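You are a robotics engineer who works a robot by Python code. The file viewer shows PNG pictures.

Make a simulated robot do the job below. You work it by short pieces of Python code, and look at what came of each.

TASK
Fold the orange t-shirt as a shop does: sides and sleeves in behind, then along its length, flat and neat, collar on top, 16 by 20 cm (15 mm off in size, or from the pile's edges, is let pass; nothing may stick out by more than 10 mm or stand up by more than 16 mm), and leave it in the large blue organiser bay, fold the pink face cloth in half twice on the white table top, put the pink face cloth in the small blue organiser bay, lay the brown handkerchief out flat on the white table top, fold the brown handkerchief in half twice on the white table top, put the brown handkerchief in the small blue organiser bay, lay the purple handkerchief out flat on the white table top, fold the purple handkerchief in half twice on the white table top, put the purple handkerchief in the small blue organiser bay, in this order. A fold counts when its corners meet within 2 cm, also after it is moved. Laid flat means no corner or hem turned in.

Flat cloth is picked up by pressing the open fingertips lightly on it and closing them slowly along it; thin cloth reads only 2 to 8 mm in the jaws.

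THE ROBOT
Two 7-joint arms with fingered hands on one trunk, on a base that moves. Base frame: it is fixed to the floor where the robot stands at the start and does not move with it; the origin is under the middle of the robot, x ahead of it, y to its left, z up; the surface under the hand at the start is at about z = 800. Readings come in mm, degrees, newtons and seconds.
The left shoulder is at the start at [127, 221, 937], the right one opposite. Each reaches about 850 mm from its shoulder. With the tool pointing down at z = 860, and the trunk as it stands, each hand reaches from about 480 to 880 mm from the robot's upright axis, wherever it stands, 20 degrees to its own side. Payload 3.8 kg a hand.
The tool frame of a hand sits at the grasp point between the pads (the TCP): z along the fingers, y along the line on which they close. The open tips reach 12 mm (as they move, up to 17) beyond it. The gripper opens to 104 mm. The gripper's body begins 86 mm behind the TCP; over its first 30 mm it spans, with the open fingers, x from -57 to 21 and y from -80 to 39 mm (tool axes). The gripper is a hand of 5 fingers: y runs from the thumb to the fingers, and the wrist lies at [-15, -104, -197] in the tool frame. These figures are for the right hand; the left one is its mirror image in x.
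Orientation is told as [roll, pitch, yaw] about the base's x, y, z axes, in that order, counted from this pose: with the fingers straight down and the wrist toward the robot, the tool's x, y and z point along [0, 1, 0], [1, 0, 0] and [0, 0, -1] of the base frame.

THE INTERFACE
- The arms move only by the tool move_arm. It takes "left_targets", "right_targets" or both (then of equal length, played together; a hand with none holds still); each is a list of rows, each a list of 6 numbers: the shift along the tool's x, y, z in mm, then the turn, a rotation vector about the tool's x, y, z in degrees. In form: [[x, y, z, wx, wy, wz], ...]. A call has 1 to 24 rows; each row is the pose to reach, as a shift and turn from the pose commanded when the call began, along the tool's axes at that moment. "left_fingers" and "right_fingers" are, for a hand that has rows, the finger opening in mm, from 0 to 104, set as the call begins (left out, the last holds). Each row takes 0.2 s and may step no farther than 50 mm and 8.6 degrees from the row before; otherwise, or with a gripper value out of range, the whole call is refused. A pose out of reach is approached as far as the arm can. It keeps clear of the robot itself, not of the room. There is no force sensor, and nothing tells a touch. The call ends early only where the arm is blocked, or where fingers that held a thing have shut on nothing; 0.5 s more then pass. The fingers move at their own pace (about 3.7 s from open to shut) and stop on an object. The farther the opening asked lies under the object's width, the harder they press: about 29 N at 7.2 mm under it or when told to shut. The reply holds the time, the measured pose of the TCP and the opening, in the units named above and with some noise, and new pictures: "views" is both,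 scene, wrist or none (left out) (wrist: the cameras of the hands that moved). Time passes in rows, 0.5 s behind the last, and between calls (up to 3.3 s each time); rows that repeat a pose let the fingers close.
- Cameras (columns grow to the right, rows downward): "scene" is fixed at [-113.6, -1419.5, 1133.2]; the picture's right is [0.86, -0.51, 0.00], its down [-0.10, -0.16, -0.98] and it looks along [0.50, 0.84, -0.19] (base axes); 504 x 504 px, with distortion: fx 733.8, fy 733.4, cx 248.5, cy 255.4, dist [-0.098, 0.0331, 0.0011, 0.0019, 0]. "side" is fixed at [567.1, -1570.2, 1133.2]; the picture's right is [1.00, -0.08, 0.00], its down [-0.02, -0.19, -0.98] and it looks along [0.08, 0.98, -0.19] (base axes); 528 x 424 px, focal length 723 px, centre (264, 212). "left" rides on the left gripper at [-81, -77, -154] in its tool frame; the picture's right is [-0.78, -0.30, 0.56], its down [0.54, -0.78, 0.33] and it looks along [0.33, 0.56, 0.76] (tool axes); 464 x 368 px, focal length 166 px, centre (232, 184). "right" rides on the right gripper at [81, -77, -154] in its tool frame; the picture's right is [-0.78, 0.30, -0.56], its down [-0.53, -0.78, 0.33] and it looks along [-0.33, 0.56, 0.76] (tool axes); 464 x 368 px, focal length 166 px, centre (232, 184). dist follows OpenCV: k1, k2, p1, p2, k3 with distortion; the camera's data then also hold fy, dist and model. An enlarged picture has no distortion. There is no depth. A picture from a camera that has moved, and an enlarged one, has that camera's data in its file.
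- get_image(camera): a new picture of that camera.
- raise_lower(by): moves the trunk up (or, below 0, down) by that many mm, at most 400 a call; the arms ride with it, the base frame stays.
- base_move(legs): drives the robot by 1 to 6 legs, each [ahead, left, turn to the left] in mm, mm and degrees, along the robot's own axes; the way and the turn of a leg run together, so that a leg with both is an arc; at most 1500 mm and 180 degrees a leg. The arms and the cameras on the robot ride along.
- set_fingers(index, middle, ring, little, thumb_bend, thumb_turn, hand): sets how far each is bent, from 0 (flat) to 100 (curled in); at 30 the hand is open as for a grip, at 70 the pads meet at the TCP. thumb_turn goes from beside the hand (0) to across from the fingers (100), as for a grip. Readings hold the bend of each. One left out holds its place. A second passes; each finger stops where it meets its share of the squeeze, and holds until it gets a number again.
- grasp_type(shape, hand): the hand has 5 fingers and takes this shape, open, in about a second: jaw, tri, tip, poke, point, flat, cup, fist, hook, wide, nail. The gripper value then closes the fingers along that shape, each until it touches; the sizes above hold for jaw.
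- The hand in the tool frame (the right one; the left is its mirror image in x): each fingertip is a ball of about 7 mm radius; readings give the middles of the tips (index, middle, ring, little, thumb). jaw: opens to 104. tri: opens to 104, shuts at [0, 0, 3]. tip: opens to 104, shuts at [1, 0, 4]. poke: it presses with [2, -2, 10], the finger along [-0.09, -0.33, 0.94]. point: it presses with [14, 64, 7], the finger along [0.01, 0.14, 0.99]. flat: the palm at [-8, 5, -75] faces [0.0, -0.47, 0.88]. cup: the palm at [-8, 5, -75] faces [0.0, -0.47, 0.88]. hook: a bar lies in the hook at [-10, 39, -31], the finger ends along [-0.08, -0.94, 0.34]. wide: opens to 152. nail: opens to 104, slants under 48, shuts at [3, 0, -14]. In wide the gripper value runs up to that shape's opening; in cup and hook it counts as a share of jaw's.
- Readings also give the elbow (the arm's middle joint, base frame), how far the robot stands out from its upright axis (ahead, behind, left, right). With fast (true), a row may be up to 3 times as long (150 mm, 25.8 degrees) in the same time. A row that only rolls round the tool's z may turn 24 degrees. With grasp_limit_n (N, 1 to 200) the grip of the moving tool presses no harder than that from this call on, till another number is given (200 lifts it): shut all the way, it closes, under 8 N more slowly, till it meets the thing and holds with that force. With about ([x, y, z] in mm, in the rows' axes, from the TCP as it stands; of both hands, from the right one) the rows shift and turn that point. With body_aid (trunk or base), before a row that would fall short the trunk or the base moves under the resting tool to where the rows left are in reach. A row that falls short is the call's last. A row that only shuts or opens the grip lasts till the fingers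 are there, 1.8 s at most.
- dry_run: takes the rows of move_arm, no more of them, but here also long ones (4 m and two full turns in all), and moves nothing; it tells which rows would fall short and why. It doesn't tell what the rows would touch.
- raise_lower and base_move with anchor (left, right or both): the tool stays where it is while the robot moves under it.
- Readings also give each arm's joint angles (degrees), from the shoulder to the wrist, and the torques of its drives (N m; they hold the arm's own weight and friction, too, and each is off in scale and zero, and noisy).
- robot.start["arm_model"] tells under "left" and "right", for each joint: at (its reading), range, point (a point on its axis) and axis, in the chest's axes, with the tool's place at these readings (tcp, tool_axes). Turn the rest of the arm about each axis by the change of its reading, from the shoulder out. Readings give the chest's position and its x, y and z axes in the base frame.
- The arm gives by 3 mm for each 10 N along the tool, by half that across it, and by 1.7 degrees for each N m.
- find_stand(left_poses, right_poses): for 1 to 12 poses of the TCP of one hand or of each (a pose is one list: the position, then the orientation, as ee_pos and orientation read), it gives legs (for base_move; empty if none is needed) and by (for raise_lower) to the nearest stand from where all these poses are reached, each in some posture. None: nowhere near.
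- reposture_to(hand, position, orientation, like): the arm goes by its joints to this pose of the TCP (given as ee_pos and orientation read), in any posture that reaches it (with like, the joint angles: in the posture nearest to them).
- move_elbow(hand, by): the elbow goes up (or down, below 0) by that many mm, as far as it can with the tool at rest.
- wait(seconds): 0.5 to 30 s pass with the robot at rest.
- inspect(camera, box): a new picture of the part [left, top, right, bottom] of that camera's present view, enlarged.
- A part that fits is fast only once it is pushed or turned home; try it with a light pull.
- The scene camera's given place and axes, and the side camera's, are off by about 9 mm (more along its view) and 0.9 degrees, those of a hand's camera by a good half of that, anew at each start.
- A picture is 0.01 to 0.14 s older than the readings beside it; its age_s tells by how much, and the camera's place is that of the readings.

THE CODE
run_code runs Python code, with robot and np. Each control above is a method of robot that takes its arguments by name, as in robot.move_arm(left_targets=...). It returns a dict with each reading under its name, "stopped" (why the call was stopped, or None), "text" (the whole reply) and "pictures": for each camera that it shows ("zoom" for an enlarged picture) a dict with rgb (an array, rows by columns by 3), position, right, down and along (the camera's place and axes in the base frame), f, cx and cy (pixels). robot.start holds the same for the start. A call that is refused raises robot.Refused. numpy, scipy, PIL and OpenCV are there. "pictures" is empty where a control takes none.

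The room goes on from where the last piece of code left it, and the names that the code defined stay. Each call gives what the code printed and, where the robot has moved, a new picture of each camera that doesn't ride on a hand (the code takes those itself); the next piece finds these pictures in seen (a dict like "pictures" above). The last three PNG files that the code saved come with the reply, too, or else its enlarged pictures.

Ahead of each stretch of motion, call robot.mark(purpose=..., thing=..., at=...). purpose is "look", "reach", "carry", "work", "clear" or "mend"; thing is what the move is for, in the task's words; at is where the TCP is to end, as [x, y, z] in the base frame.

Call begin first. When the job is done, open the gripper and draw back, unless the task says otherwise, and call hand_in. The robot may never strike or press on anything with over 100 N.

Request:
begin()

```text
The code runs in /workdir/runs/start0.
clock: 0.0
left_ee_pos: [410.3, 432.7, 1025.7]
left_orientation: [-0.2, -0.3, 0.1]
left_width: 103.7
left_shape: jaw
left_bend: [30.0, 30.0, 30.0, 30.0, 30.0, 97.0]
left_fingertips: [[-5.1, 58.9, 3.2], [10.7, 59.7, 4.7], [28.4, 59.5, 1.0], [43.1, 56.9, -17.9], [-0.6, -59.0, 1.6]]
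left_joint angles: [-45.1, 86.1, 126.2, 109.8, 98.0, -107.7, 17.8]
left_joint torques: [2.73, 3.48, 6.28, -0.91, -0.31, 0.55, 0.02]
left_elbow: [124.1, 514.1, 955.0]
right_ee_pos: [593.0, 8.9, 1035.4]
right_orientation: [-0.4, 0.3, 0.0]
right_width: 103.7
right_shape: jaw
right_bend: [30.0, 30.0, 30.0, 30.0, 30.0, 97.0]
right_fingertips: [[5.8, 57.9, 2.8], [-10.8, 58.7, 4.1], [-28.1, 58.9, -0.3], [-43.8, 55.4, -18.9], [-0.1, -59.6, 2.1]]
right_joint angles: [146.6, 16.7, -80.4, 79.2, -96.1, 97.6, -118.6]
right_joint torques: [11.93, 2.87, 8.09, -3.57, -0.72, -0.31, 0.06]
right_elbow: [368.0, -277.0, 1095.1]
trunk travel left (down, up): [-50.0, 406.0]
robot x, y, heading: [1.7, 0.2, 0.2]
stands out: [670.0, 320.0, 580.0, 350.0]
chest position: [90.5, 0.3, 953.2]
chest axes: [[0.91, -0.0001, -0.4146], [0.0, 1.0, -0.0001], [0.4146, 0.0001, 0.91]]
at 0 s; pictures: scene, side
```

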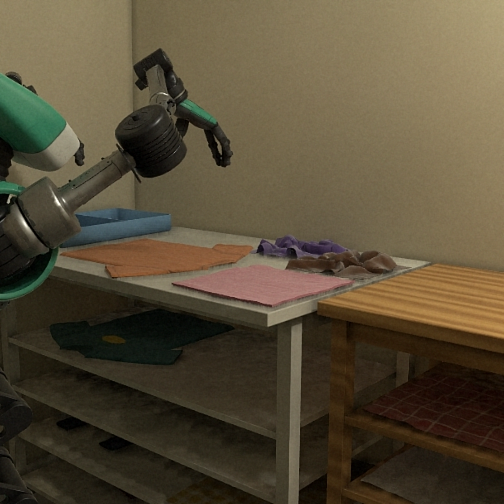

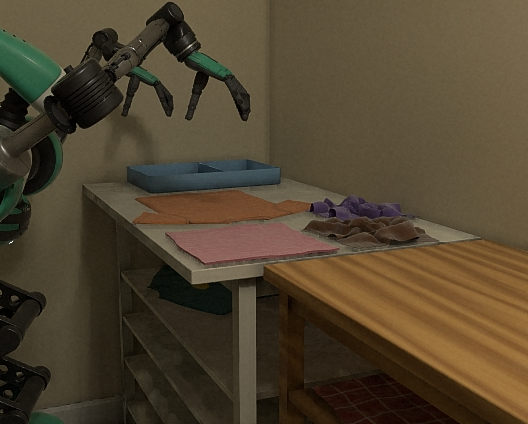

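```python
import numpy as np, cv2, json
from PIL import Image
print(robot.start.keys())
print(robot.start['arm_model'])
P={}
for c in ['left','right']:
    r=robot.get_image(camera=c)
    p=r['pictures'][c]; P[c]=p
    print({k:v for k,v in p.items() if k!='rgb'})
    Image.fromarray(p['rgb']).resize((928*1,736),Image.LANCZOS).save(f'{c}0.png')
print(r['text'])
print({k:v for k,v in robot.start['pictures']['scene'].items() if k!='rgb'})
print({k:v for k,v in robot.start['pictures']['side'].items() if k!='rgb'})
```

```text
dict_keys(['stopped', 'text', 'clock', 'left_ee_pos', 'left_orientation', 'left_width', 'left_shape', 'left_bend', 'left_fingertips', 'left_joint angles', 'left_joint torques', 'left_elbow', 'right_ee_pos', 'right_orientation', 'right_width', 'right_shape', 'right_bend', 'right_fingertips', 'right_joint angles', 'right_joint torques', 'right_elbow', 'trunk travel left (down, up)', 'robot x, y, heading', 'stands out', 'chest position', 'chest axes', 'pictures', 'arm_model'])
{'left': {'at': [-45.06, 86.14, 126.18, 109.84, 97.97, -107.72, 17.77], 'range': [[-66.0, 170.0], [-23.0, 147.0], [-147.0, 147.0], [2.0, 144.0], [-164.0, 164.0], [-115.0, 115.0], [-172.0, 172.0]], 'point': [[39.6, 152.0, 0.2], [39.6, 221.0, 0.2], [35.4, 308.4, -4.0], [30.2, 513.9, 15.5], [47.1, 512.1, 123.2], [82.8, 447.9, 333.8], [131.3, 447.9, 307.8]], 'axis': [[0.0001, -1.0, -0.0001], [0.7066, 0.0001, -0.7076], [0.0477, -0.9977, 0.0474], [0.9871, 0.0398, -0.155], [-0.1599, 0.2876, -0.9443], [-0.1438, -0.9532, -0.2659], [-0.8816, 0.0013, 0.472]], 'slides': [False, False, False, False, False, False, False], 'tcp': [260.4, 432.5, 198.7], 'tool_axes': [[-0.0003, 1.0, -0.0033], [0.9075, 0.0017, 0.42], [0.42, -0.0029, -0.9075]]}, 'right': {'at': [146.65, 16.75, -80.35, 79.17, -96.05,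 97.65, -118.61], 'range': [[-66.0, 170.0], [-23.0, 147.0], [-147.0, 147.0], [2.0, 144.0], [-164.0, 164.0], [-115.0, 115.0], [-172.0, 172.0]], 'point': [[39.6, -152.2, 0.1], [39.6, -221.2, 0.1], [85.7, -246.5, 70.2], [193.7, -277.5, 243.5], [220.9, -199.5, 314.6], [246.5, -4.7, 420.4], [294.7, -5.1, 393.9]], 'axis': [[0.0001, -1.0, -0.0001], [0.8355, 0.0001, -0.5495], [0.5262, -0.2882, 0.8], [-0.8502, -0.1606, 0.5014], [0.1146, 0.873, 0.474], [-0.4213, 0.4748, -0.7727], [0.8764, -0.0061, -0.4815]], 'slides': [False, False, False, False, False, False, False], 'tcp': [422.7, 8.7, 283.2], 'tool_axes': [[0.0032, 1.0, -0.0069], [0.912, -0.0001, 0.4101], [0.4101, -0.0076, -0.912]]}}
{'position': array([ 333.5,  352.4, 1179.6]), 'right': array([-0.2916, -0.7778, -0.5568]), 'down': array([-0.7755,  0.5329, -0.3384]), 'along': array([ 0.5599,  0.3331, -0.7586]), 'f': 165.9, 'cx': 232.0, 'cy': 184.0, 'age_s': 0.025}
{'position': array([ 516.9,   91.5, 1189.1]), 'right': array([ 0.2985, -0.7723,  0.5609]), 'down': array([-0.7787, -0.5368, -0.3247]), 'along': array([ 0.5518, -0.3399, -0.7615]), 'f': 165.9, 'cx': 232.0, 'cy': 184.0, 'age_s': 0.049}
taken
{'position': array([ -113.6, -1419.5,  1133.2]), 'right': array([ 0.8598, -0.5106,  0.    ]), 'down': array([-0.0958, -0.1613, -0.9822]), 'along': array([ 0.5016,  0.8445, -0.1876]), 'f': 733.8, 'cx': 248.5, 'cy': 255.4, 'fy': 733.4, 'dist': array([-0.098 ,  0.0331,  0.0011,  0.0019,  0.    ]), 'model': 'radial', 'age_s': 0.061}
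{'position': array([  567.1, -1570.2,  1133.2]), 'right': array([ 0.9967, -0.081 ,  0.    ]), 'down': array([-0.0153, -0.1881, -0.982 ]), 'along': array([ 0.0795,  0.9788, -0.1887]), 'f': 722.9, 'cx': 264.0, 'cy': 212.0, 'age_s': 0.109}
at 0 s; pictures: left0.png, right0.png
```

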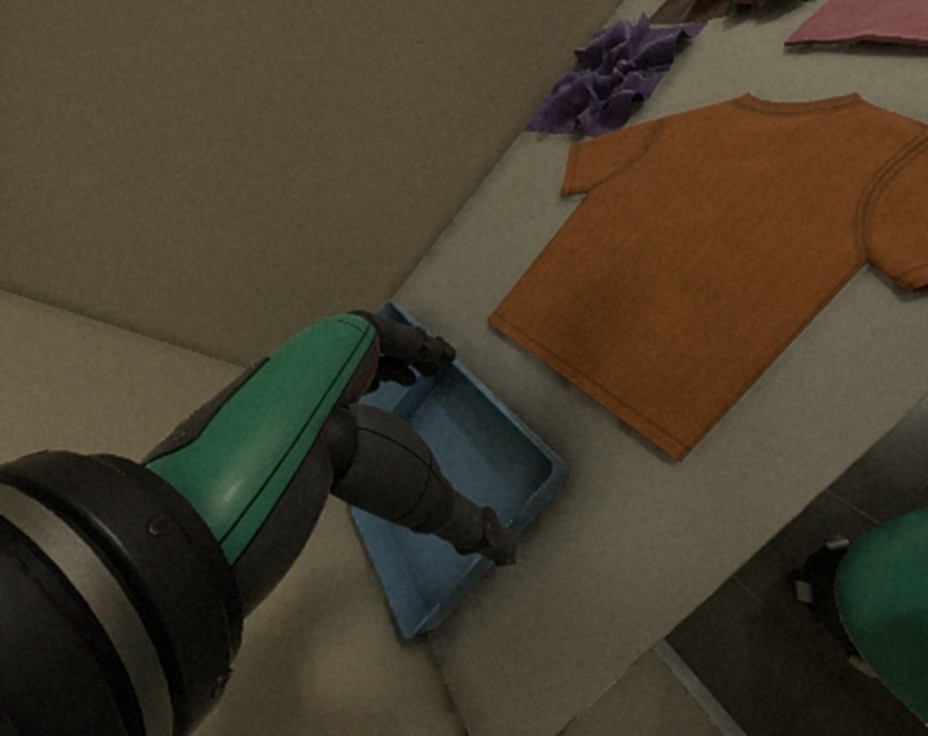

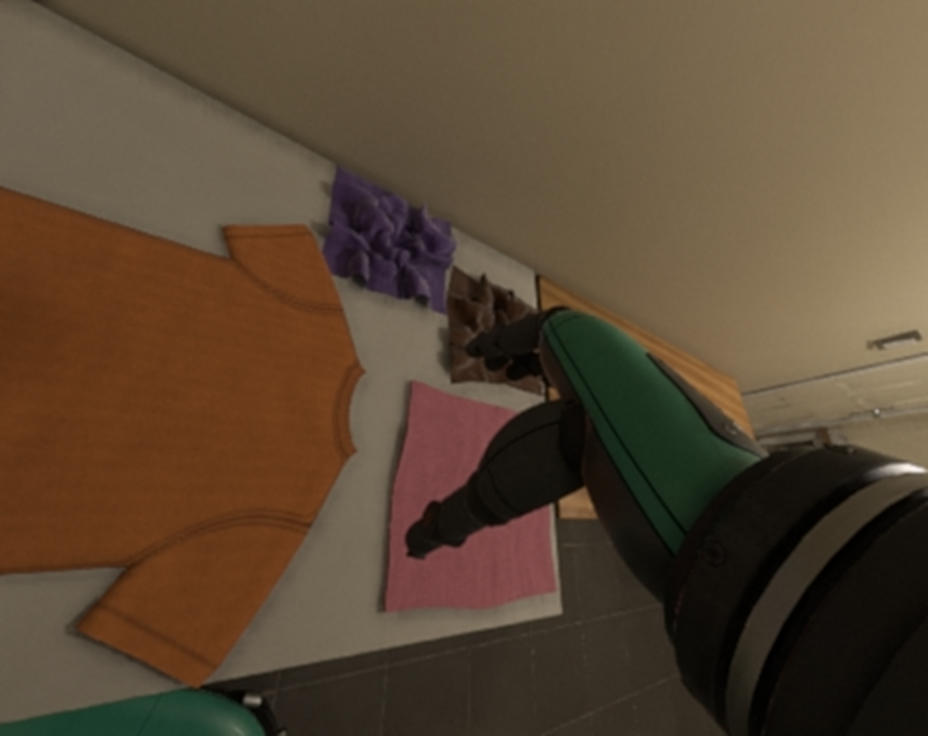

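```python
from scipy.spatial.transform import Rotation as Rot
def proj(p,X):
    X=np.asarray(X,float); d=X-p['position']
    z=d@p['along']; x=(d@p['right'])/z; y=(d@p['down'])/z
    if 'dist' in p and p['dist'] is not None:
        k1,k2,p1,p2,k3=p['dist']; r2=x*x+y*y
        g=1+k1*r2+k2*r2**2+k3*r2**3
        x,y=x*g+2*p1*x*y+p2*(r2+2*x*x), y*g+p1*(r2+2*y*y)+2*p2*x*y
    u=p['cx']+p['f']*x; v=p['cy']+p.get('fy',p['f'])*y
    u=np.where(z>0,u,-1e4)
    return np.stack([u,v],-1)
def ray(p,u,v):
    x=(u-p['cx'])/p['f']; y=(v-p['cy'])/p.get('fy',p['f'])
    if 'dist' in p and p['dist'] is not None:
        x,y=cv2.undistortPoints(np.array([[[x,y]]],float),np.eye(3),np.array(p['dist'],float))[0,0]
    d=p['along']+x*p['right']+y*p['down']; return d/np.linalg.norm(d)
def bp(p,u,v,z=800):
    d=ray(p,u,v); t=(z-p['position'][2])/d[2]; return p['position']+t*d
def tri(obs):
    A=np.zeros((3,3));b=np.zeros(3)
    for p,u,v in obs:
        d=ray(p,u,v);M=np.eye(3)-np.outer(d,d);A+=M;b+=M@p['position']
    X=np.linalg.solve(A,b)
    return X,[np.round(proj(p,X)-[u,v],1) for p,u,v in obs]
def ortho(p,xr=(250,1050),yr=(-550,750),z=800,s=1.0,grid=50,gain=1.5,name=None):
    # picture: up = +x, left = +y
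    xs=np.arange(xr[1],xr[0],-1/s); ys=np.arange(yr[1],yr[0],-1/s)
    Y,X=np.meshgrid(ys,xs)
    uv=proj(p,np.stack([X,Y,np.full_like(X,z)],-1)).astype(np.float32)
    im=cv2.remap(p['rgb'],uv[...,0]-0.5,uv[...,1]-0.5,cv2.INTER_CUBIC)
    im=np.clip(im.astype(float)*gain,0,255).astype(np.uint8)
    if grid:
        ov=im.copy()
        for x in range(int(np.ceil(xr[0]/grid)*grid),int(xr[1])+1,grid):
            r=int(round((xr[1]-x)*s)); cv2.line(ov,(0,r),(im.shape[1],r),(255,255,255),1)
        for y in range(int(np.ceil(yr[0]/grid)*grid),int(yr[1])+1,grid):
            c=int(round((yr[1]-y)*s)); cv2.line(ov,(c,0),(c,im.shape[0]),(255,255,255),1)
        im=cv2.addWeighted(ov,0.22,im,0.78,0)
        for x in range(int(np.ceil(xr[0]/grid)*grid),int(xr[1])+1,grid):
            r=int(round((xr[1]-x)*s)); cv2.putText(im,str(x),(2,r-2),cv2.FONT_HERSHEY_SIMPLEX,0.4,(255,255,0),1)
        for y in range(int(np.ceil(yr[0]/grid)*grid),int(yr[1])+1,grid):
            c=int(round((yr[1]-y)*s)); cv2.putText(im,str(y),(c+2,12),cv2.FONT_HERSHEY_SIMPLEX,0.4,(0,255,255),1)
    if name: Image.fromarray(im).save(name)
    return im
ortho(P['left'],name='ol.png'); ortho(P['right'],name='or.png');
```

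```text
at 0 s; pictures: ol.png, or.png
```

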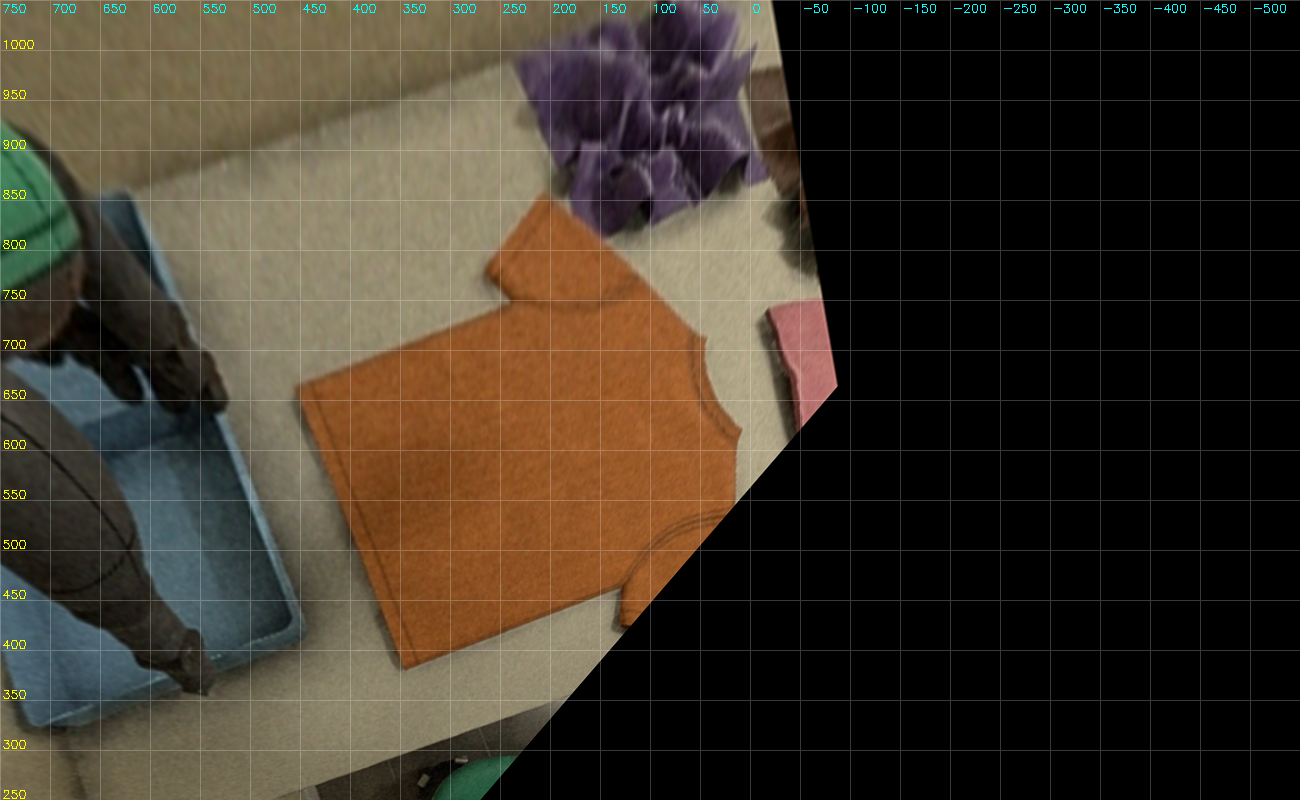

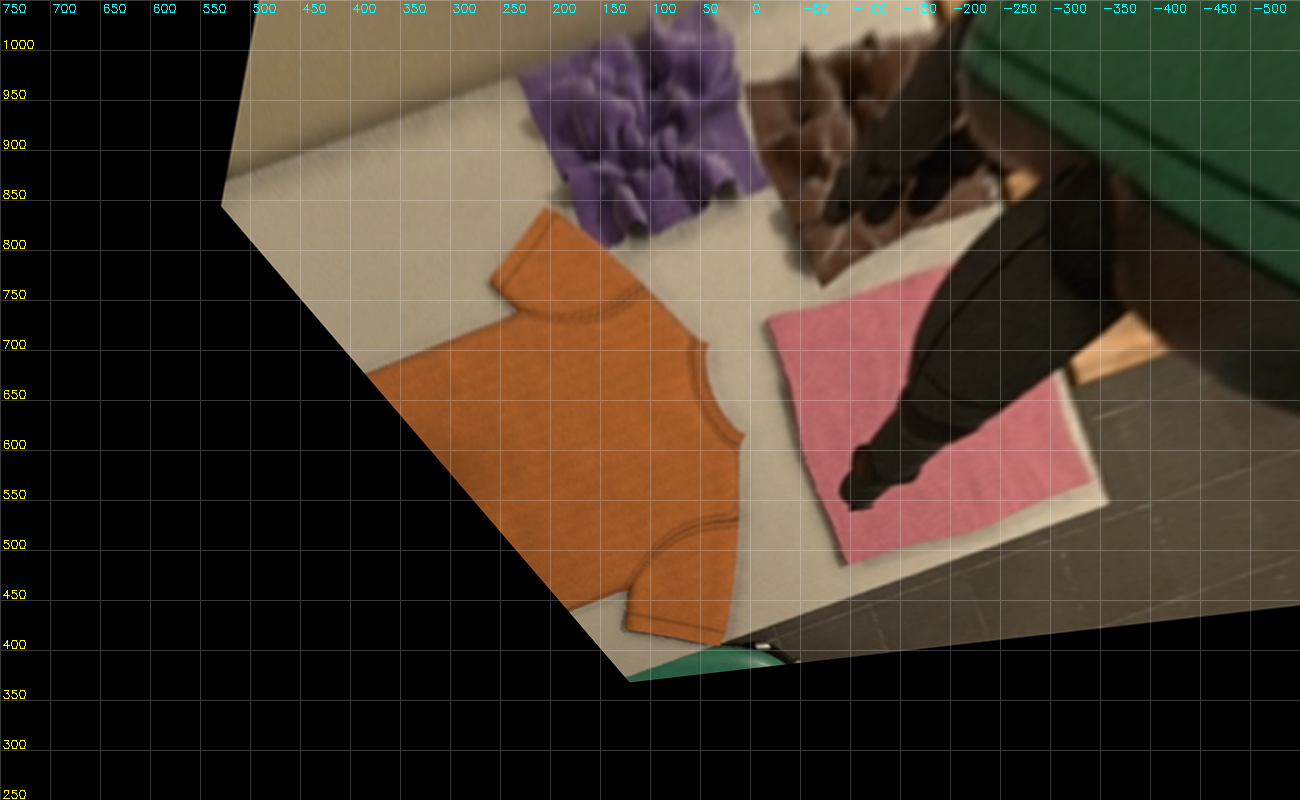

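```python
Z={}
def zoom(cam,box,name=None,gain=1.4):
    r=robot.inspect(camera=cam,box=box); p=r['pictures']['zoom']
    if name: Image.fromarray(np.clip(p['rgb']*gain,0,255).astype(np.uint8)).save(name)
    return p
Z['side_org']=zoom('side',[110,130,300,250],'z1.png')
Z['side_cl']=zoom('side',[280,160,450,280],'z2.png')
Z['scene_org']=zoom('scene',[40,180,270,300],'z3.png')
print({k:(v if k!='rgb' else v.shape) for k,v in Z['side_org'].items()})
```

```text
{'position': array([  567.1, -1570.2,  1133.2]), 'right': array([ 0.9967, -0.081 ,  0.    ]), 'down': array([-0.0153, -0.1881, -0.982 ]), 'along': array([ 0.0795,  0.9788, -0.1887]), 'f': 2008.9, 'cx': 428.0, 'cy': 273.1, 'age_s': 0.109, 'rgb': (424, 528, 3)}
at 0 s; pictures: z1.png, z2.png, z3.png
```

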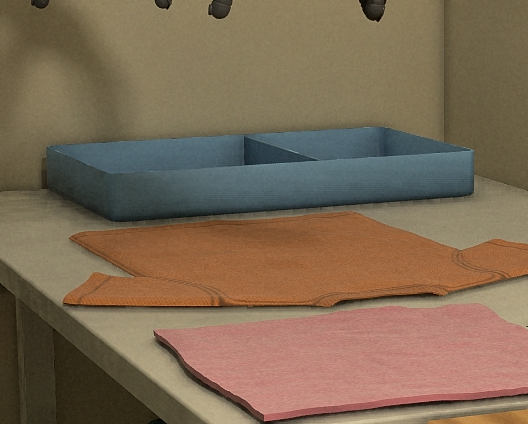

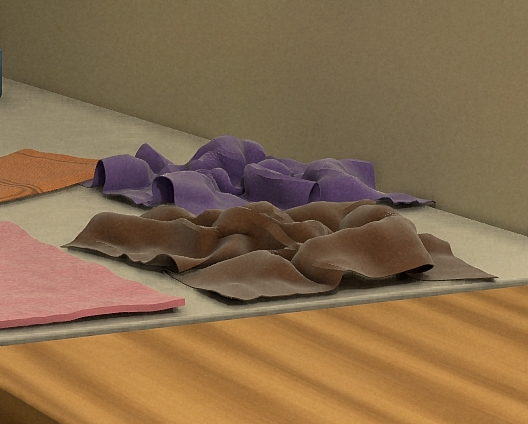

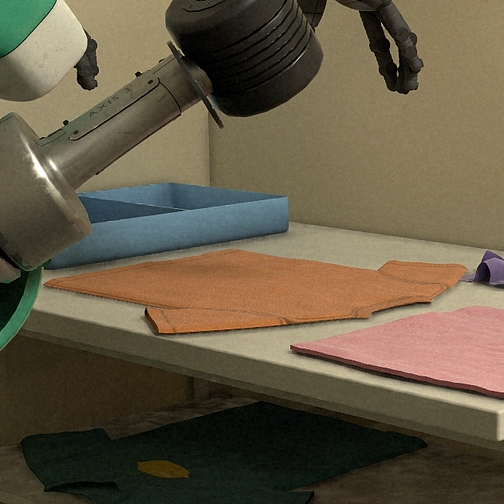

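```python
TH=np.radians(19.0)
def RT():
    c,s=np.cos(TH),np.sin(TH); return np.array([[c,-s,0],[s,c,0],[0,0,1]])
def T2B(p): return np.asarray(p,float)@RT().T
def B2T(p): return np.asarray(p,float)@RT()
def orthoT(ps,ar=(350,1050),br=(-550,650),z=800,s=1.0,grid=50,gain=1.5,name=None,marks=None):
    if isinstance(ps,dict): ps=[ps]
    As=np.arange(ar[1],ar[0],-1/s); Bs=np.arange(br[1],br[0],-1/s)
    B,A=np.meshgrid(Bs,As)
    X=T2B(np.stack([A,B,np.full_like(A,z)],-1))
    im=np.zeros(A.shape+(3,),np.uint8); done=np.zeros(A.shape,bool)
    for p in ps:
        uv=proj(p,X).astype(np.float32); h,w=p['rgb'].shape[:2]
        ok=(uv[...,0]>1)&(uv[...,0]<w-1)&(uv[...,1]>1)&(uv[...,1]<h-1)&~done
        q=cv2.remap(p['rgb'],uv[...,0]-0.5,uv[...,1]-0.5,cv2.INTER_CUBIC)
        im[ok]=q[ok]; done|=ok
    im=np.clip(im.astype(float)*gain,0,255).astype(np.uint8)
    if grid:
        ov=im.copy()
        for x in range(int(np.ceil(ar[0]/grid)*grid),int(ar[1])+1,grid):
            r=int(round((ar[1]-x)*s)); cv2.line(ov,(0,r),(im.shape[1],r),(255,255,255),1)
        for y in range(int(np.ceil(br[0]/grid)*grid),int(br[1])+1,grid):
            c=int(round((br[1]-y)*s)); cv2.line(ov,(c,0),(c,im.shape[0]),(255,255,255),1)
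        im=cv2.addWeighted(ov,0.22,im,0.78,0)
        for x in range(int(np.ceil(ar[0]/grid)*grid),int(ar[1])+1,grid):
            r=int(round((ar[1]-x)*s)); cv2.putText(im,str(x),(2,r-2),cv2.FONT_HERSHEY_SIMPLEX,0.4,(255,255,0),1)
        for y in range(int(np.ceil(br[0]/grid)*grid),int(br[1])+1,grid):
            c=int(round((br[1]-y)*s)); cv2.putText(im,str(y),(c+2,12),cv2.FONT_HERSHEY_SIMPLEX,0.4,(0,255,255),1)
    if marks is not None:
        for m in marks:
            cv2.drawMarker(im,(int(round((br[1]-m[1])*s)),int(round((ar[1]-m[0])*s))),(0,255,0),cv2.MARKER_CROSS,10,1)
    if name: Image.fromarray(im).save(name)
    return im
def tiles(cam,nx=3,ny=3,ov=6):
    W,H=(464,368)
    out=[]
    for i in range(nx):
        for j in range(ny):
            b=[max(0,i*W/nx-ov),max(0,j*H/ny-ov),min(W,(i+1)*W/nx+ov),min(H,(j+1)*H/ny+ov)]
            out.append(robot.inspect(camera=cam,box=[int(x) for x in b])['pictures']['zoom'])
    return out
TL=tiles('left'); TR=tiles('right')
orthoT(TL,ar=(330,1080),br=(-300,700),s=1.3,name='ol.png'); orthoT(TR,ar=(330,1080),br=(-600,400),s=1.3,name='or.png');
```

```text
at 0 s; pictures: ol.png, or.png
```

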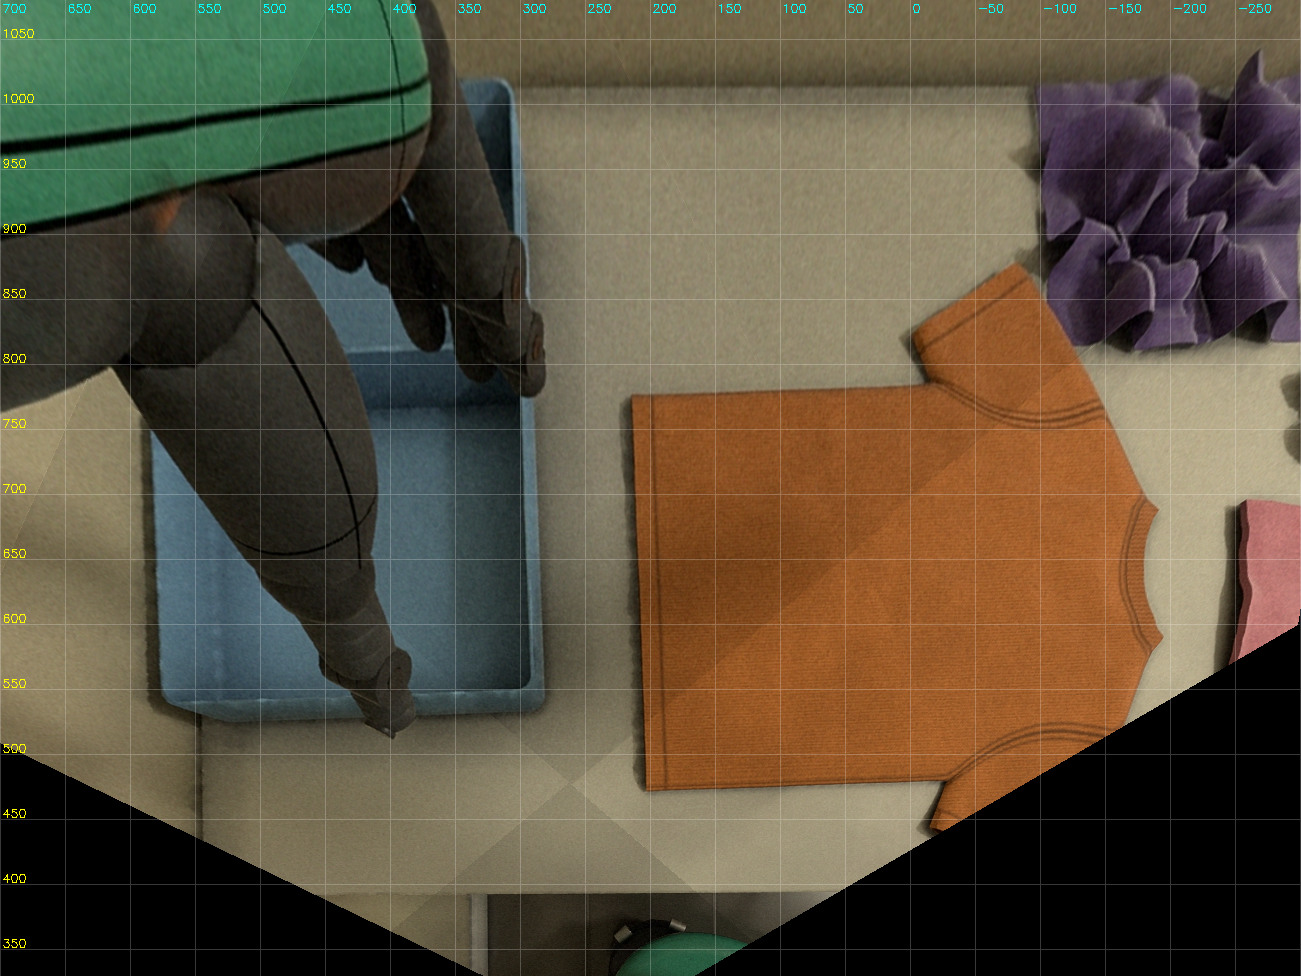

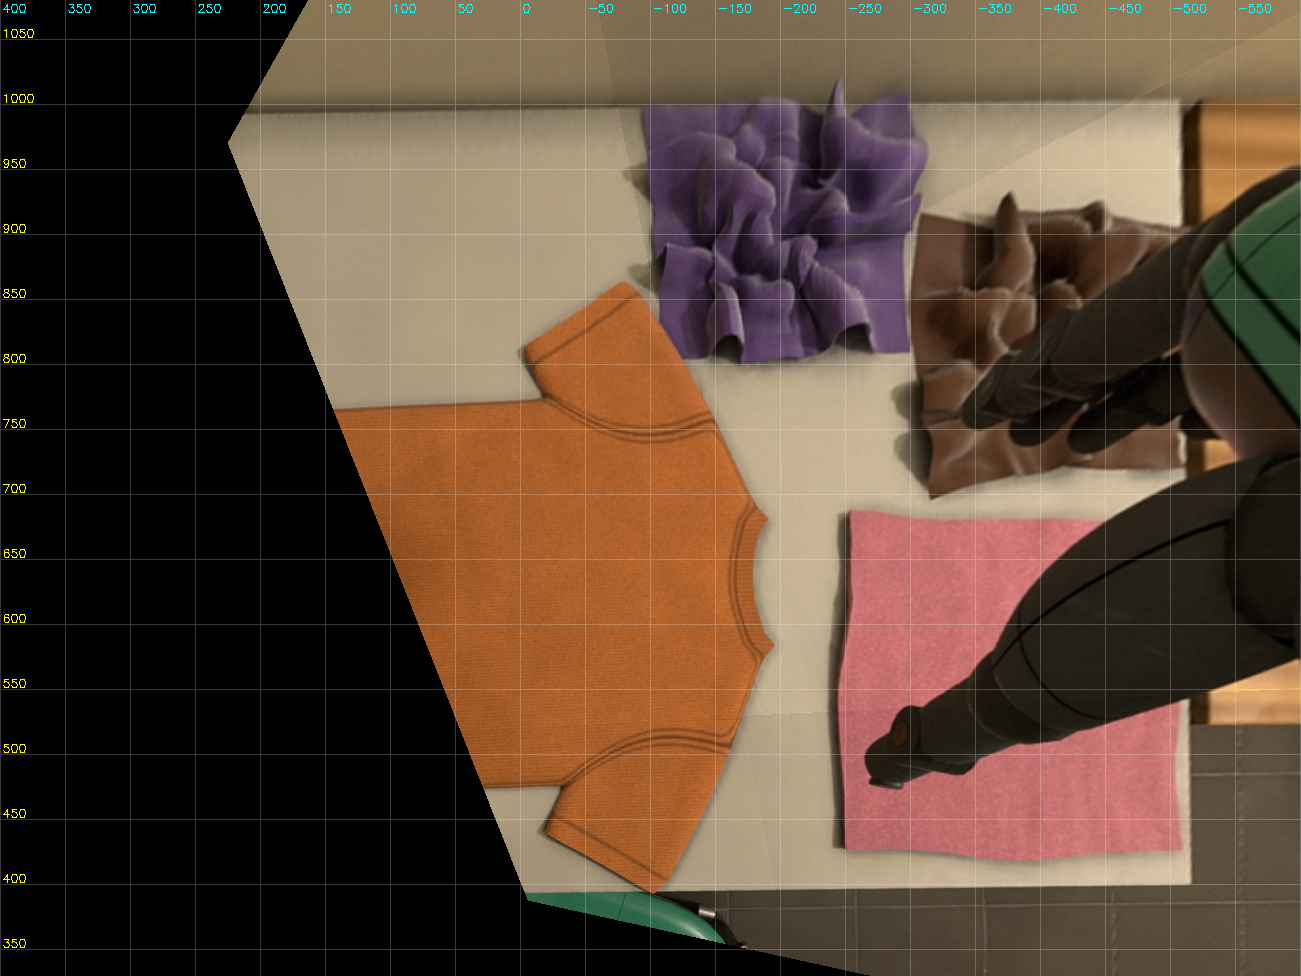

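```python
AM=robot.start['arm_model']
R0=np.array([[0,1,0],[1,0,0],[0,0,-1]],float).T
def rpy2R(o): return Rot.from_euler('xyz',o,degrees=True).as_matrix()@R0
def R2rpy(R): return Rot.from_matrix(R@R0.T).as_euler('xyz',degrees=True)
def fk(h,q,all=False):
    m=AM[h]; R=np.eye(3); t=np.zeros(3); pts=[];axs=[]
    for i in range(7):
        a=np.array(m['axis'][i]); a/=np.linalg.norm(a); p=np.array(m['point'][i])
        pts.append(R@p+t); axs.append(R@a)
        Ri=Rot.from_rotvec(a*np.radians(q[i]-m['at'][i])).as_matrix()
        t=t+R@(p-Ri@p); R=R@Ri
    tcp=R@np.array(m['tcp'])+t; Rt=R@np.array(m['tool_axes']).T
    return (tcp,Rt,np.array(pts),np.array(axs)) if all else (tcp,Rt)
S=robot.start
C=np.array(S['chest position']); CA=np.array(S['chest axes']).T
for h in ['left','right']:
    p,R,pts,axs=fk(h,S[h+'_joint angles'],True)
    print(C+CA@p, R2rpy(CA@R)); print(np.round(C+pts@CA.T)); print(np.round(axs@CA.T,2))
def toolR(yaw=0,tilt=0,roll=0):
    # yaw in table frame; tilt>0: fingers point toward tool +y (wrist lower); roll about tool y
    R=Rot.from_euler('z',np.degrees(TH)+yaw,degrees=True).as_matrix()@R0
    return R@Rot.from_euler('x',-tilt,degrees=True).as_matrix()@Rot.from_euler('y',roll,degrees=True).as_matrix()
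print(np.round(B2T(toolR(0,30).T),2))
def pose(a,b,z,yaw=0,tilt=0,roll=0): return list(T2B([a,b,z]))+list(R2rpy(toolR(yaw,tilt,roll)))
L=[pose(755,190,812),pose(640,190,825,0,35),pose(490,185,812),pose(610,185,825,0,-30)]
Rr=[pose(830,-60,812),pose(570,-60,825,0,35),pose(425,-70,812),pose(690,-70,825,0,-30)]
r=robot.find_stand(left_poses=L,right_poses=Rr); print(r['text'])
```

```text
[ 409.79997746  433.01154799 1025.95101161] [-0.25767519 -0.33257661  0.15172818]
[[ 127.  152.  937.]
 [ 127.  221.  937.]
 [ 121.  309.  935.]
 [ 124.  514.  955.]
 [ 184.  513. 1046.]
 [ 304.  449. 1223.]
 [ 338.  449. 1179.]]
[[ 0.   -1.   -0.  ]
 [ 0.35 -0.   -0.94]
 [ 0.06 -1.    0.02]
 [ 0.83  0.04 -0.55]
 [-0.54  0.29 -0.79]
 [-0.24 -0.95 -0.18]
 [-0.61  0.    0.8 ]]
[ 592.73141333    9.40519384 1034.92824282] [-0.50026233  0.27428203  0.03327125]
[[ 127. -152.  937.]
 [ 127. -221.  937.]
 [ 198. -246.  982.]
 [ 368. -277. 1094.]
 [ 422. -199. 1148.]
 [ 489.   -4. 1233.]
 [ 522.   -4. 1189.]]
[[ 0.   -1.   -0.  ]
 [ 0.53 -0.   -0.85]
 [ 0.81 -0.29  0.51]
 [-0.56 -0.16  0.81]
 [ 0.3   0.87  0.38]
 [-0.7   0.47 -0.53]
 [ 0.6  -0.01 -0.8 ]]
[[-0.    1.    0.  ]
 [ 0.87  0.    0.5 ]
 [ 0.5  -0.   -0.87]]
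legs: [[150.0, -75.0, 0.0], [0.0, 0.0, 30.0]]
by: 100.0
at 0 s; pictures: scene, side
```

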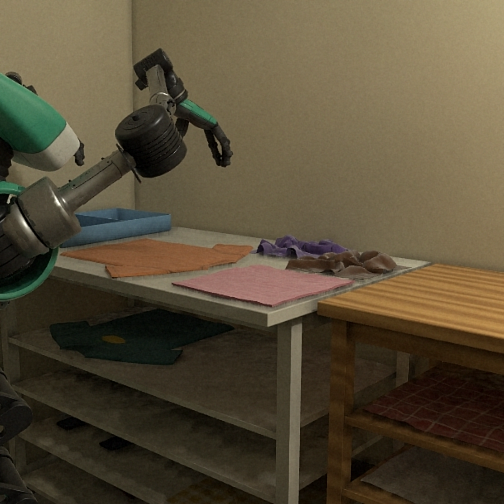

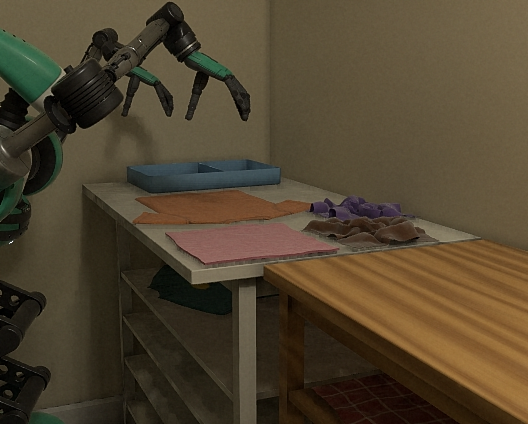

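```python
from scipy.optimize import least_squares
def fkfast(h,q):
    m=AM[h]; R=np.eye(3); t=np.zeros(3); pts=np.zeros((7,3));axs=np.zeros((7,3))
    for i in range(7):
        a=AX[h][i]; p=PT[h][i]
        pts[i]=R@p+t; axs[i]=R@a
        th=np.radians(q[i]-m['at'][i]); K=KK[h][i]
        Ri=np.eye(3)+np.sin(th)*K+(1-np.cos(th))*(K@K)
        t=t+R@(p-Ri@p); R=R@Ri
    return R@np.array(m['tcp'])+t, R@np.array(m['tool_axes']).T, pts, axs
AX={h:[np.array(a)/np.linalg.norm(a) for a in AM[h]['axis']] for h in AM}
PT={h:[np.array(a) for a in AM[h]['point']] for h in AM}
KK={h:[np.array([[0,-a[2],a[1]],[a[2],0,-a[0]],[-a[1],a[0],0]]) for a in AX[h]] for h in AM}
def ik(h,pb,Rb,q0,Cp,CR,iters=80,center=0.0):
    lo,hi=np.array(AM[h]['range']).T; lo=lo+2; hi=hi-2
    pt=CR.T@(np.array(pb)-Cp); Rt=CR.T@Rb; q=np.array(q0,float)
    for it in range(iters):
        p,R,pts,axs=fkfast(h,q)
        e=np.r_[(pt-p)/200,Rot.from_matrix(Rt@R.T).as_rotvec()]
        if np.linalg.norm(e)<1e-3: break
        J=np.vstack([np.cross(axs,p-pts).T/200,axs.T])
        free=np.ones(7,bool)
        for k in range(3):
            Jf=J*free; dq=Jf.T@np.linalg.solve(Jf@Jf.T+0.002*np.eye(6),e)
            bad=((q>=hi)&(dq>0))|((q<=lo)&(dq<0))
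            if not bad.any(): break
            free&=~bad
        n=np.abs(dq).max()
        if n>0.3: dq*=0.3/n
        q=np.clip(q+np.degrees(dq),lo,hi)
    p,R,pts,axs=fkfast(h,q)
    return q,np.linalg.norm(pt-p),np.degrees(np.linalg.norm(Rot.from_matrix(Rt@R.T).as_rotvec())),Cp+pts@CR.T
def stand(a,b,head,dz):
    Rz=Rot.from_euler('z',head+np.degrees(TH),degrees=True).as_matrix()
    return T2B([a,b,0])+Rz@(C+[0,0,dz]),Rz@CA
def test(h,poses,st,q0=None):
    q=S[h+'_joint angles'] if q0 is None else q0
    for ps in poses:
        q,ep,er,pts=ik(h,ps[:3],rpy2R(ps[3:]),q,*st)
        print(h[0],np.round(B2T(ps[:3])),'err %.0f %.0f'%(ep,er),np.round(q),'elbow',np.round(B2T(pts[3])))
for st in [(0,0,-19,0),(0,0,0,0),(0,0,0,120),(40,0,0,120),(40,0,0,220)]:
    print(st); test('left',L,stand(*st)); test('right',Rr,stand(*st))
Zs=zoom('side',[0,150,260,424],'z1.png'); Zs2=zoom('scene',[0,150,260,504],'z2.png'); Zr=zoom('right',[130,70,240,160],'z3.png')
```

```text
(0, 0, -19, 0)
l [755. 190. 812.] err 0 0 [-64. 107. 100.  94.  67. -73.  41.] elbow [385. 389. 945.]
l [640. 190. 825.] err 6 1 [-64.  74.  87. 142.  21. -56.  78.] elbow [235. 458. 934.]
l [490. 185. 812.] err 23 7 [-64.  74. 110. 142.  83. -85.  54.] elbow [235. 458. 945.]
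l [610. 185. 825.] err 0 0 [ -64.  104.  106.  101.   89. -102.   43.] elbow [374. 398. 948.]
r [830. -60. 812.] err 48 11 [ 118.  -21.  -83.   21. -113.   50. -150.] elbow [ 338. -210.  955.]
r [570. -60. 825.] err 0 0 [ 123.   16.  -98.  119. -159.   81.  -84.] elbow [ 301. -393.  974.]
r [425. -70. 812.] err 0 0 [ 124.   21.  -83.  128. -114.   92.  -92.] elbow [ 288. -412.  987.]
r [690. -70. 825.] err 78 8 [ 124.  -14.  -84.   25.  -93.   90. -153.] elbow [ 337. -246.  987.]
(0, 0, 0, 0)
l [755. 190. 812.] err 0 0 [-64. 142. 100.  75.  66. -71.  39.] elbow [376. 376. 949.]
l [640. 190. 825.] err 0 0 [-64. 112.  86. 130.  18. -63.  83.] elbow [263. 481. 939.]
l [490. 185. 812.] err 0 0 [-53. 107.  93. 140.  70. -83.  68.] elbow [239. 491. 964.]
l [610. 185. 825.] err 0 0 [-53. 138.  91.  83.  93. -95.  41.] elbow [359. 394. 987.]
r [830. -60. 812.] err 0 0 [ 121.   -3.  -89.   21. -104.   63. -154.] elbow [ 415. -178.  971.]
r [570. -60. 825.] err 0 0 [ 128.   43. -104.  137. -159.   89.  -79.] elbow [ 355. -399.  984.]
r [425. -70. 812.] err 6 2 [ 131.   45.  -87.  142. -106.   95.  -84.] elbow [ 343. -407. 1005.]
r [690. -70. 825.] err 0 0 [ 125.   10.  -89.   44.  -89.   94. -146.] elbow [ 414. -242.  992.]
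(0, 0, 0, 120)
l [755. 190. 812.] err 0 0 [-64. 142.  80.  76.  67. -53.  48.] elbow [ 375.  378. 1058.]
l [640. 190. 825.] err 0 0 [-64. 117.  64. 125.  -4. -61. 104.] elbow [ 285.  468. 1048.]
l [490. 185. 812.] err 0 0 [-51. 108.  64. 141.  47. -69.  80.] elbow [ 243.  490. 1074.]
l [610. 185. 825.] err 0 0 [-52. 138.  70.  87.  96. -75.  43.] elbow [ 359.  396. 1101.]
r [830. -60. 812.] err 0 0 [ 111.   -0.  -93.   25. -108.   53. -147.] elbow [ 418. -189. 1036.]
r [570. -60. 825.] err 0 0 [ 145.   16. -143.  131. -162.   83.  -38.] elbow [ 385. -282. 1183.]
r [425. -70. 812.] err 10 3 [ 148.   31. -127.  142. -121.   70.  -63.] elbow [ 355. -349. 1189.]
r [690. -70. 825.] err 0 0 [ 126.   10. -119.   50.  -67.   72. -145.] elbow [ 415. -245. 1103.]
(40, 0, 0, 120)
l [755. 190. 812.] err 0 0 [-64. 135.  80.  88.  62. -56.  55.] elbow [ 394.  406. 1058.]
l [640. 190. 825.] err 0 0 [-64. 113.  62. 133.  -7. -65. 104.] elbow [ 305.  480. 1047.]
l [490. 185. 812.] err 19 5 [-64. 107.  79. 142.  52. -74.  75.] elbow [ 281.  492. 1054.]
l [610. 185. 825.] err 0 0 [-61. 130.  83.  98.  87. -81.  49.] elbow [ 378.  424. 1070.]
r [830. -60. 812.] err 0 0 [ 113.   14.  -97.   54. -115.   57. -130.] elbow [ 457. -262. 1045.]
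r [570. -60. 825.] err 0 0 [ 143.   16. -141.  137. -162.   91.  -38.] elbow [ 428. -285. 1174.]
r [425. -70. 812.] err 25 7 [ 132.   31. -113.  142. -119.   87.  -66.] elbow [ 421. -350. 1127.]
r [690. -70. 825.] err 0 0 [ 124.   20. -107.   68.  -82.   76. -134.] elbow [ 448. -295. 1093.]
(40, 0, 0, 220)
l [755. 190. 812.] err 0 0 [-64. 141.  63.  82.  57. -42.  66.] elbow [ 412.  383. 1150.]
l [640. 190. 825.] err 0 0 [-64. 127.  43. 121. -20. -69. 125.] elbow [ 359.  442. 1141.]
l [490. 185. 812.] err 0 0 [-49. 117.  38. 141.  22. -62. 101.] elbow [ 314.  474. 1177.]
l [610. 185. 825.] err 0 0 [-47. 141.  47.  95.  97. -54.  50.] elbow [ 403.  386. 1213.]
r [830. -60. 812.] err 0 0 [ 104.    9. -100.   45. -118.   47. -129.] elbow [ 454. -238. 1098.]
r [570. -60. 825.] err 8 5 [ 128.    6. -145.  124. -162.   95.  -32.] elbow [ 456. -232. 1202.]
r [425. -70. 812.] err 5 1 [ 130.   22. -137.  142. -146.   78.  -45.] elbow [ 441. -311. 1210.]
r [690. -70. 825.] err 0 0 [ 123.   13. -128.   63.  -69.   58. -136.] elbow [ 456. -262. 1184.]
at 0 s; pictures: z1.png, z2.png, z3.png
```

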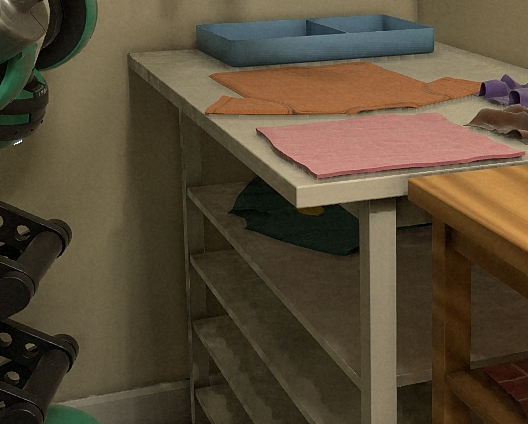

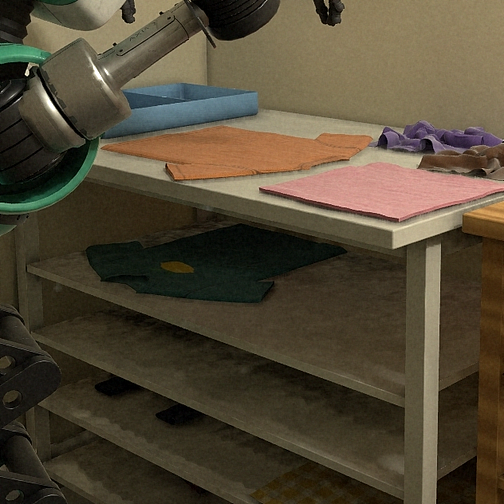

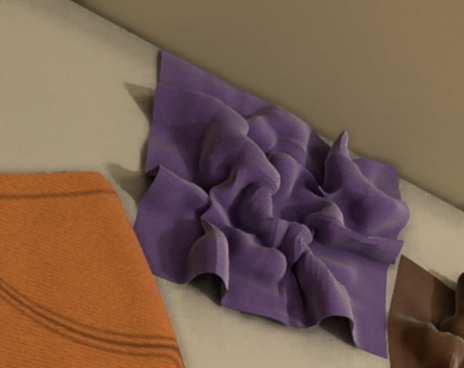

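```python
L=[pose(755,190,812),pose(640,190,825,0,45),pose(490,185,812),pose(610,185,825,0,-40),pose(695,-150,815,-90),pose(695,170,835,-90,40),pose(650,330,840,0,0),pose(870,420,850,20,25)]
Rr=[pose(840,-70,812),pose(570,-70,825,0,45),pose(425,-90,812),pose(690,-90,825,0,-40),pose(575,-150,815,90),pose(575,170,835,90,-30)]
for st in [(50,-50,0,200),(50,-30,0,160)]:
    print(st); test('left',L,stand(*st),q0=[100,30,-60,100,-100,80,-90]); test('right',Rr,stand(*st),q0=[100,30,-60,100,-100,80,-90])
for h in AM:
    print(h,np.round(fkfast(h,[100,30,-60,100,-100,80,-90])[0]),np.round(fkfast(h,[100,30,-60,100,-100,80,-90])[2][3]),np.round(fkfast(h,[0,0,0,0,0,0,0])[2],0).tolist())
```

```text
(50, -50, 0, 200)
l [755. 190. 812.] err 0 0 [  88.   49.  -74.   87. -132.   56. -135.] elbow [ 371.  374. 1050.]
l [640. 190. 825.] err 11 9 [   3.   23.    3.  121. -162.   17. -170.] elbow [107. 288. 877.]
l [490. 185. 812.] err 10 2 [   4.   29.    2.  142. -162.   83. -158.] elbow [113. 315. 889.]
l [610. 185. 825.] err 0 0 [  64.   31.  -29.   87. -135.  112. -155.] elbow [359. 310. 954.]
l [ 695. -150.  815.] err 7 9 [ 127.   -2. -145.   60. -162.  -35.  -96.] elbow [ 466.  143. 1174.]
l [695. 170. 835.] err 0 0 [ 105.   33. -133.   33. -156.  -90. -122.] elbow [ 426.  311. 1073.]
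l [650. 330. 840.] err 0 0 [ 148.   77. -145.  106. -115.   36. -137.] elbow [ 261.  451. 1164.]
l [870. 420. 850.] err 0 0 [ 115.   46. -125.   54. -149.   21.  -88.] elbow [ 399.  363. 1123.]
r [840. -70. 812.] err 0 0 [  99.    3.  -83.   40. -131.   54. -132.] elbow [ 460. -258. 1062.]
r [570. -70. 825.] err 5 3 [ 125.   -5. -145.  121. -162.  107.  -27.] elbow [ 466. -229. 1167.]
r [425. -90. 812.] err 4 1 [ 130.   17. -130.  142. -139.   82.  -44.] elbow [ 457. -335. 1196.]
r [690. -90. 825.] err 0 0 [ 118.    6. -120.   48.  -65.   73. -143.] elbow [ 470. -273. 1139.]
r [ 575. -150.  815.] err 27 17 [ 141.   40. -145.  120. -115.   11. -170.] elbow [ 398. -445. 1218.]
r [575. 170. 835.] err 121 31 [ 118.   -6. -105.   65.  -97.   65. -170.] elbow [ 464. -210. 1147.]
(50, -30, 0, 160)
l [755. 190. 812.] err 0 0 [  92.   48.  -74.   90. -130.   61. -134.] elbow [ 379.  391. 1023.]
l [640. 190. 825.] err 13 10 [   5.   22.    3.  127. -162.   25. -170.] elbow [115. 304. 833.]
l [490. 185. 812.] err 20 5 [  16.   25.   -2.  142. -162.   98. -159.] elbow [169. 313. 830.]
l [610. 185. 825.] err 0 0 [  72.   35.  -38.   89. -124.  112. -148.] elbow [377. 345. 948.]
l [ 695. -150.  815.] err 68 31 [ 130.   17. -122.   86. -105.   19. -170.] elbow [ 458.  251. 1157.]
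l [695. 170. 835.] err 0 0 [ 116.   36. -140.   47. -152.  -84. -122.] elbow [ 425.  347. 1081.]
l [650. 330. 840.] err 0 0 [ 155.   76. -145.  110. -113.   42. -136.] elbow [ 257.  471. 1133.]
l [870. 420. 850.] err 0 0 [ 124.   46. -130.   62. -144.   25.  -90.] elbow [ 395.  387. 1114.]
r [840. -70. 812.] err 0 0 [ 102.    9.  -81.   49. -130.   59. -133.] elbow [ 463. -268. 1036.]
r [570. -70. 825.] err 4 2 [ 133.   -1. -145.  129. -162.  106.  -27.] elbow [ 461. -230. 1167.]
r [425. -90. 812.] err 21 5 [ 122.   28. -116.  142. -132.   91.  -60.] elbow [ 446. -365. 1121.]
r [690. -90. 825.] err 0 0 [ 116.   13. -105.   53.  -77.   82. -141.] elbow [ 468. -287. 1099.]
r [ 575. -150.  815.] err 34 20 [ 147.   44. -145.  125. -113.   16. -170.] elbow [ 375. -443. 1195.]
r [575. 170. 835.] err 98 29 [ 133.   -8. -119.   71.  -76.   57. -170.] elbow [ 452. -186. 1176.]
left [485. -52.  96.] [299. 345.  61.] [[40.0, 152.0, 0.0], [40.0, 221.0, 0.0], [40.0, 221.0, -87.0], [69.0, 221.0, -292.0], [40.0, 221.0, -397.0], [40.0, 221.0, -620.0], [40.0, 221.0, -675.0]]
right [485.  52.  96.] [ 299. -345.   61.] [[40.0, -152.0, 0.0], [40.0, -221.0, 0.0], [40.0, -221.0, -88.0], [69.0, -221.0, -292.0], [40.0, -221.0, -397.0], [40.0, -221.0, -620.0], [40.0, -221.0, -675.0]]
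at 0 s; pictures: none, as the robot has not moved
```

```python
QN=[100,30,-80,90,50,-60,50]
for st in [(50,-50,0,200),(50,-50,0,240)]:
    print(st)
    for ps in L: test('left',[ps],stand(*st),q0=QN)
    for ps in Rr: test('right',[ps],stand(*st),q0=QN)
# base front extent seen by the side camera / left hand camera
sp=robot.start['pictures']['side']
for uv in [(35,408),(62,420),(47,300),(50,370)]:
    d=ray(sp,*uv); t=(0-sp['position'][1])/d[1]; print(uv,np.round(sp['position']+t*d))
```

```text
(50, -50, 0, 200)
l [755. 190. 812.] err 0 0 [ 93.  50. -81.  87.  50. -53.  48.] elbow [ 374.  376. 1065.]
l [640. 190. 825.] err 0 0 [ 64.  72. -84. 122. -44. -58. 115.] elbow [ 256.  439. 1047.]
l [490. 185. 812.] err 10 2 [ 90.  86. -95. 142.  29. -59.  75.] elbow [ 222.  460. 1113.]
l [610. 185. 825.] err 0 0 [ 97.  50. -82.  87.  81. -87.  37.] elbow [ 380.  375. 1079.]
l [ 695. -150.  815.] err 0 0 [ 96.   4. -79.  49. 100. -61. -55.] elbow [ 457.  162. 1051.]
l [695. 170. 835.] err 0 0 [  82.   34.  -55.   33.  139.  -93. -106.] elbow [ 401.  315. 1014.]
l [650. 330. 840.] err 0 0 [ 91.  81. -80. 106.  61. -45.  36.] elbow [ 245.  456. 1112.]
l [870. 420. 850.] err 0 0 [ 92.  49. -77.  54.  28. -28.  61.] elbow [ 377.  371. 1060.]
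r [840. -70. 812.] err 0 0 [ 99.   3. -82.  40.  48. -54.  47.] elbow [ 460. -258. 1061.]
r [570. -70. 825.] err 0 0 [  72.   33. -101.  121.  -40.  -94.   99.] elbow [ 366. -407.  959.]
r [425. -90. 812.] err 4 1 [  86.   36. -100.  142.   20. -102.  102.] elbow [ 397. -421. 1013.]
r [690. -90. 825.] err 0 0 [101.   9. -82.  48.  78. -88.  38.] elbow [ 463. -286. 1075.]
r [ 575. -150.  815.] err 0 0 [ 92.  53. -83. 103. 102. -55. -50.] elbow [ 362. -487. 1065.]
r [575. 170. 835.] err 23 4 [107. -21. -96.  45.  90. -74. -20.] elbow [ 436. -139. 1101.]
(50, -50, 0, 240)
l [755. 190. 812.] err 0 0 [ 90.  48. -83.  83.  47. -49.  49.] elbow [ 376.  368. 1091.]
l [640. 190. 825.] err 0 0 [ 60.  67. -84. 116. -50. -58. 119.] elbow [ 260.  429. 1065.]
l [490. 185. 812.] err 0 0 [ 77.  83. -92. 140.  17. -58.  81.] elbow [ 226.  458. 1138.]
l [610. 185. 825.] err 0 0 [ 94.  48. -83.  85.  79. -83.  36.] elbow [ 381.  369. 1105.]
l [ 695. -150.  815.] err 0 0 [ 93.   1. -80.  43. 101. -58. -60.] elbow [ 451.  148. 1076.]
l [695. 170. 835.] err 3 0 [  84.   26.  -55.   15.  136.  -98. -114.] elbow [ 421.  275. 1053.]
l [650. 330. 840.] err 0 0 [ 87.  79. -83. 104.  57. -40.  39.] elbow [ 252.  453. 1142.]
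l [870. 420. 850.] err 0 0 [ 89.  45. -78.  48.  23. -24.  66.] elbow [ 384.  357. 1083.]
r [840. -70. 812.] err 0 0 [ 96.  -1. -83.  32.  48. -49.  46.] elbow [ 454. -237. 1086.]
r [570. -70. 825.] err 0 0 [  68.   32. -101.  115.  -44.  -91.  102.] elbow [ 353. -401.  982.]
r [425. -90. 812.] err 0 0 [  78.   38. -101.  139.   10.  -98.  100.] elbow [ 372. -430. 1027.]
r [690. -90. 825.] err 0 0 [ 98.   6. -83.  43.  77. -84.  36.] elbow [ 459. -274. 1099.]
r [ 575. -150.  815.] err 0 0 [ 89.  51. -86. 100. 101. -52. -53.] elbow [ 364. -480. 1092.]
r [575. 170. 835.] err 21 5 [ 93. -21. -80.  45.  65. -78. -23.] elbow [ 422. -139. 1085.]
(35, 408) [171.   0. 384.]
(62, 420) [230.   0. 352.]
(47, 300) [212.   0. 639.]
(50, 370) [210.   0. 475.]
at 0 s; pictures: none, as the robot has not moved
```

```python
ST={}
def upd(r):
    for k,v in r.items():
        if k not in('pictures','text'): ST[k]=v
    return r
def show(r=None,hands=('left','right')):
    if r is not None:
        upd(r)
        if r['stopped']: print('STOPPED:',r['stopped'])
    print('t',ST['clock'],'base',ST['robot x, y, heading'],'chest',ST['chest position'],np.round(np.degrees(np.arccos(ST['chest axes'][2][2])),1))
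    for h in hands:
        o=ST[h+'_orientation']; RTt=RT().T@rpy2R(o)
        print(h,'T',np.round(B2T(ST[h+'_ee_pos']),1),'rpyT',np.round(R2rpy(RTt),1),'w',ST[h+'_width'],'q',np.round(ST[h+'_joint angles']).astype(int).tolist(),'elb',np.round(B2T(ST[h+'_elbow'])))
robot.mark(purpose='reach',thing='orange t-shirt',at=list(T2B([755,190,900])))
r=robot.raise_lower(by=200,anchor='both'); show(r); print(r['stands out'],r['trunk travel left (down, up)'])
```

```text
t 3.8 base [1.8, 0.2, 0.2] chest [3.3, 0.1, 1177.4] 6.5
left T [ 528.9  275.9 1024.7] rpyT [  0.   -0.2 -18.8] w 103.7 q [-67, 73, 85, 123, 81, -66, 18] elb [ 154.  485. 1155.]
right T [ 563.6 -184.4 1034.8] rpyT [ -0.4   0.5 -18.9] w 103.7 q [112, 19, -100, 84, -110, 73, -110] elb [ 209. -376. 1243.]
[670.0, 320.0, 570.0, 360.0] [-250.0, 206.0]
at 4 s; pictures: scene, side
```

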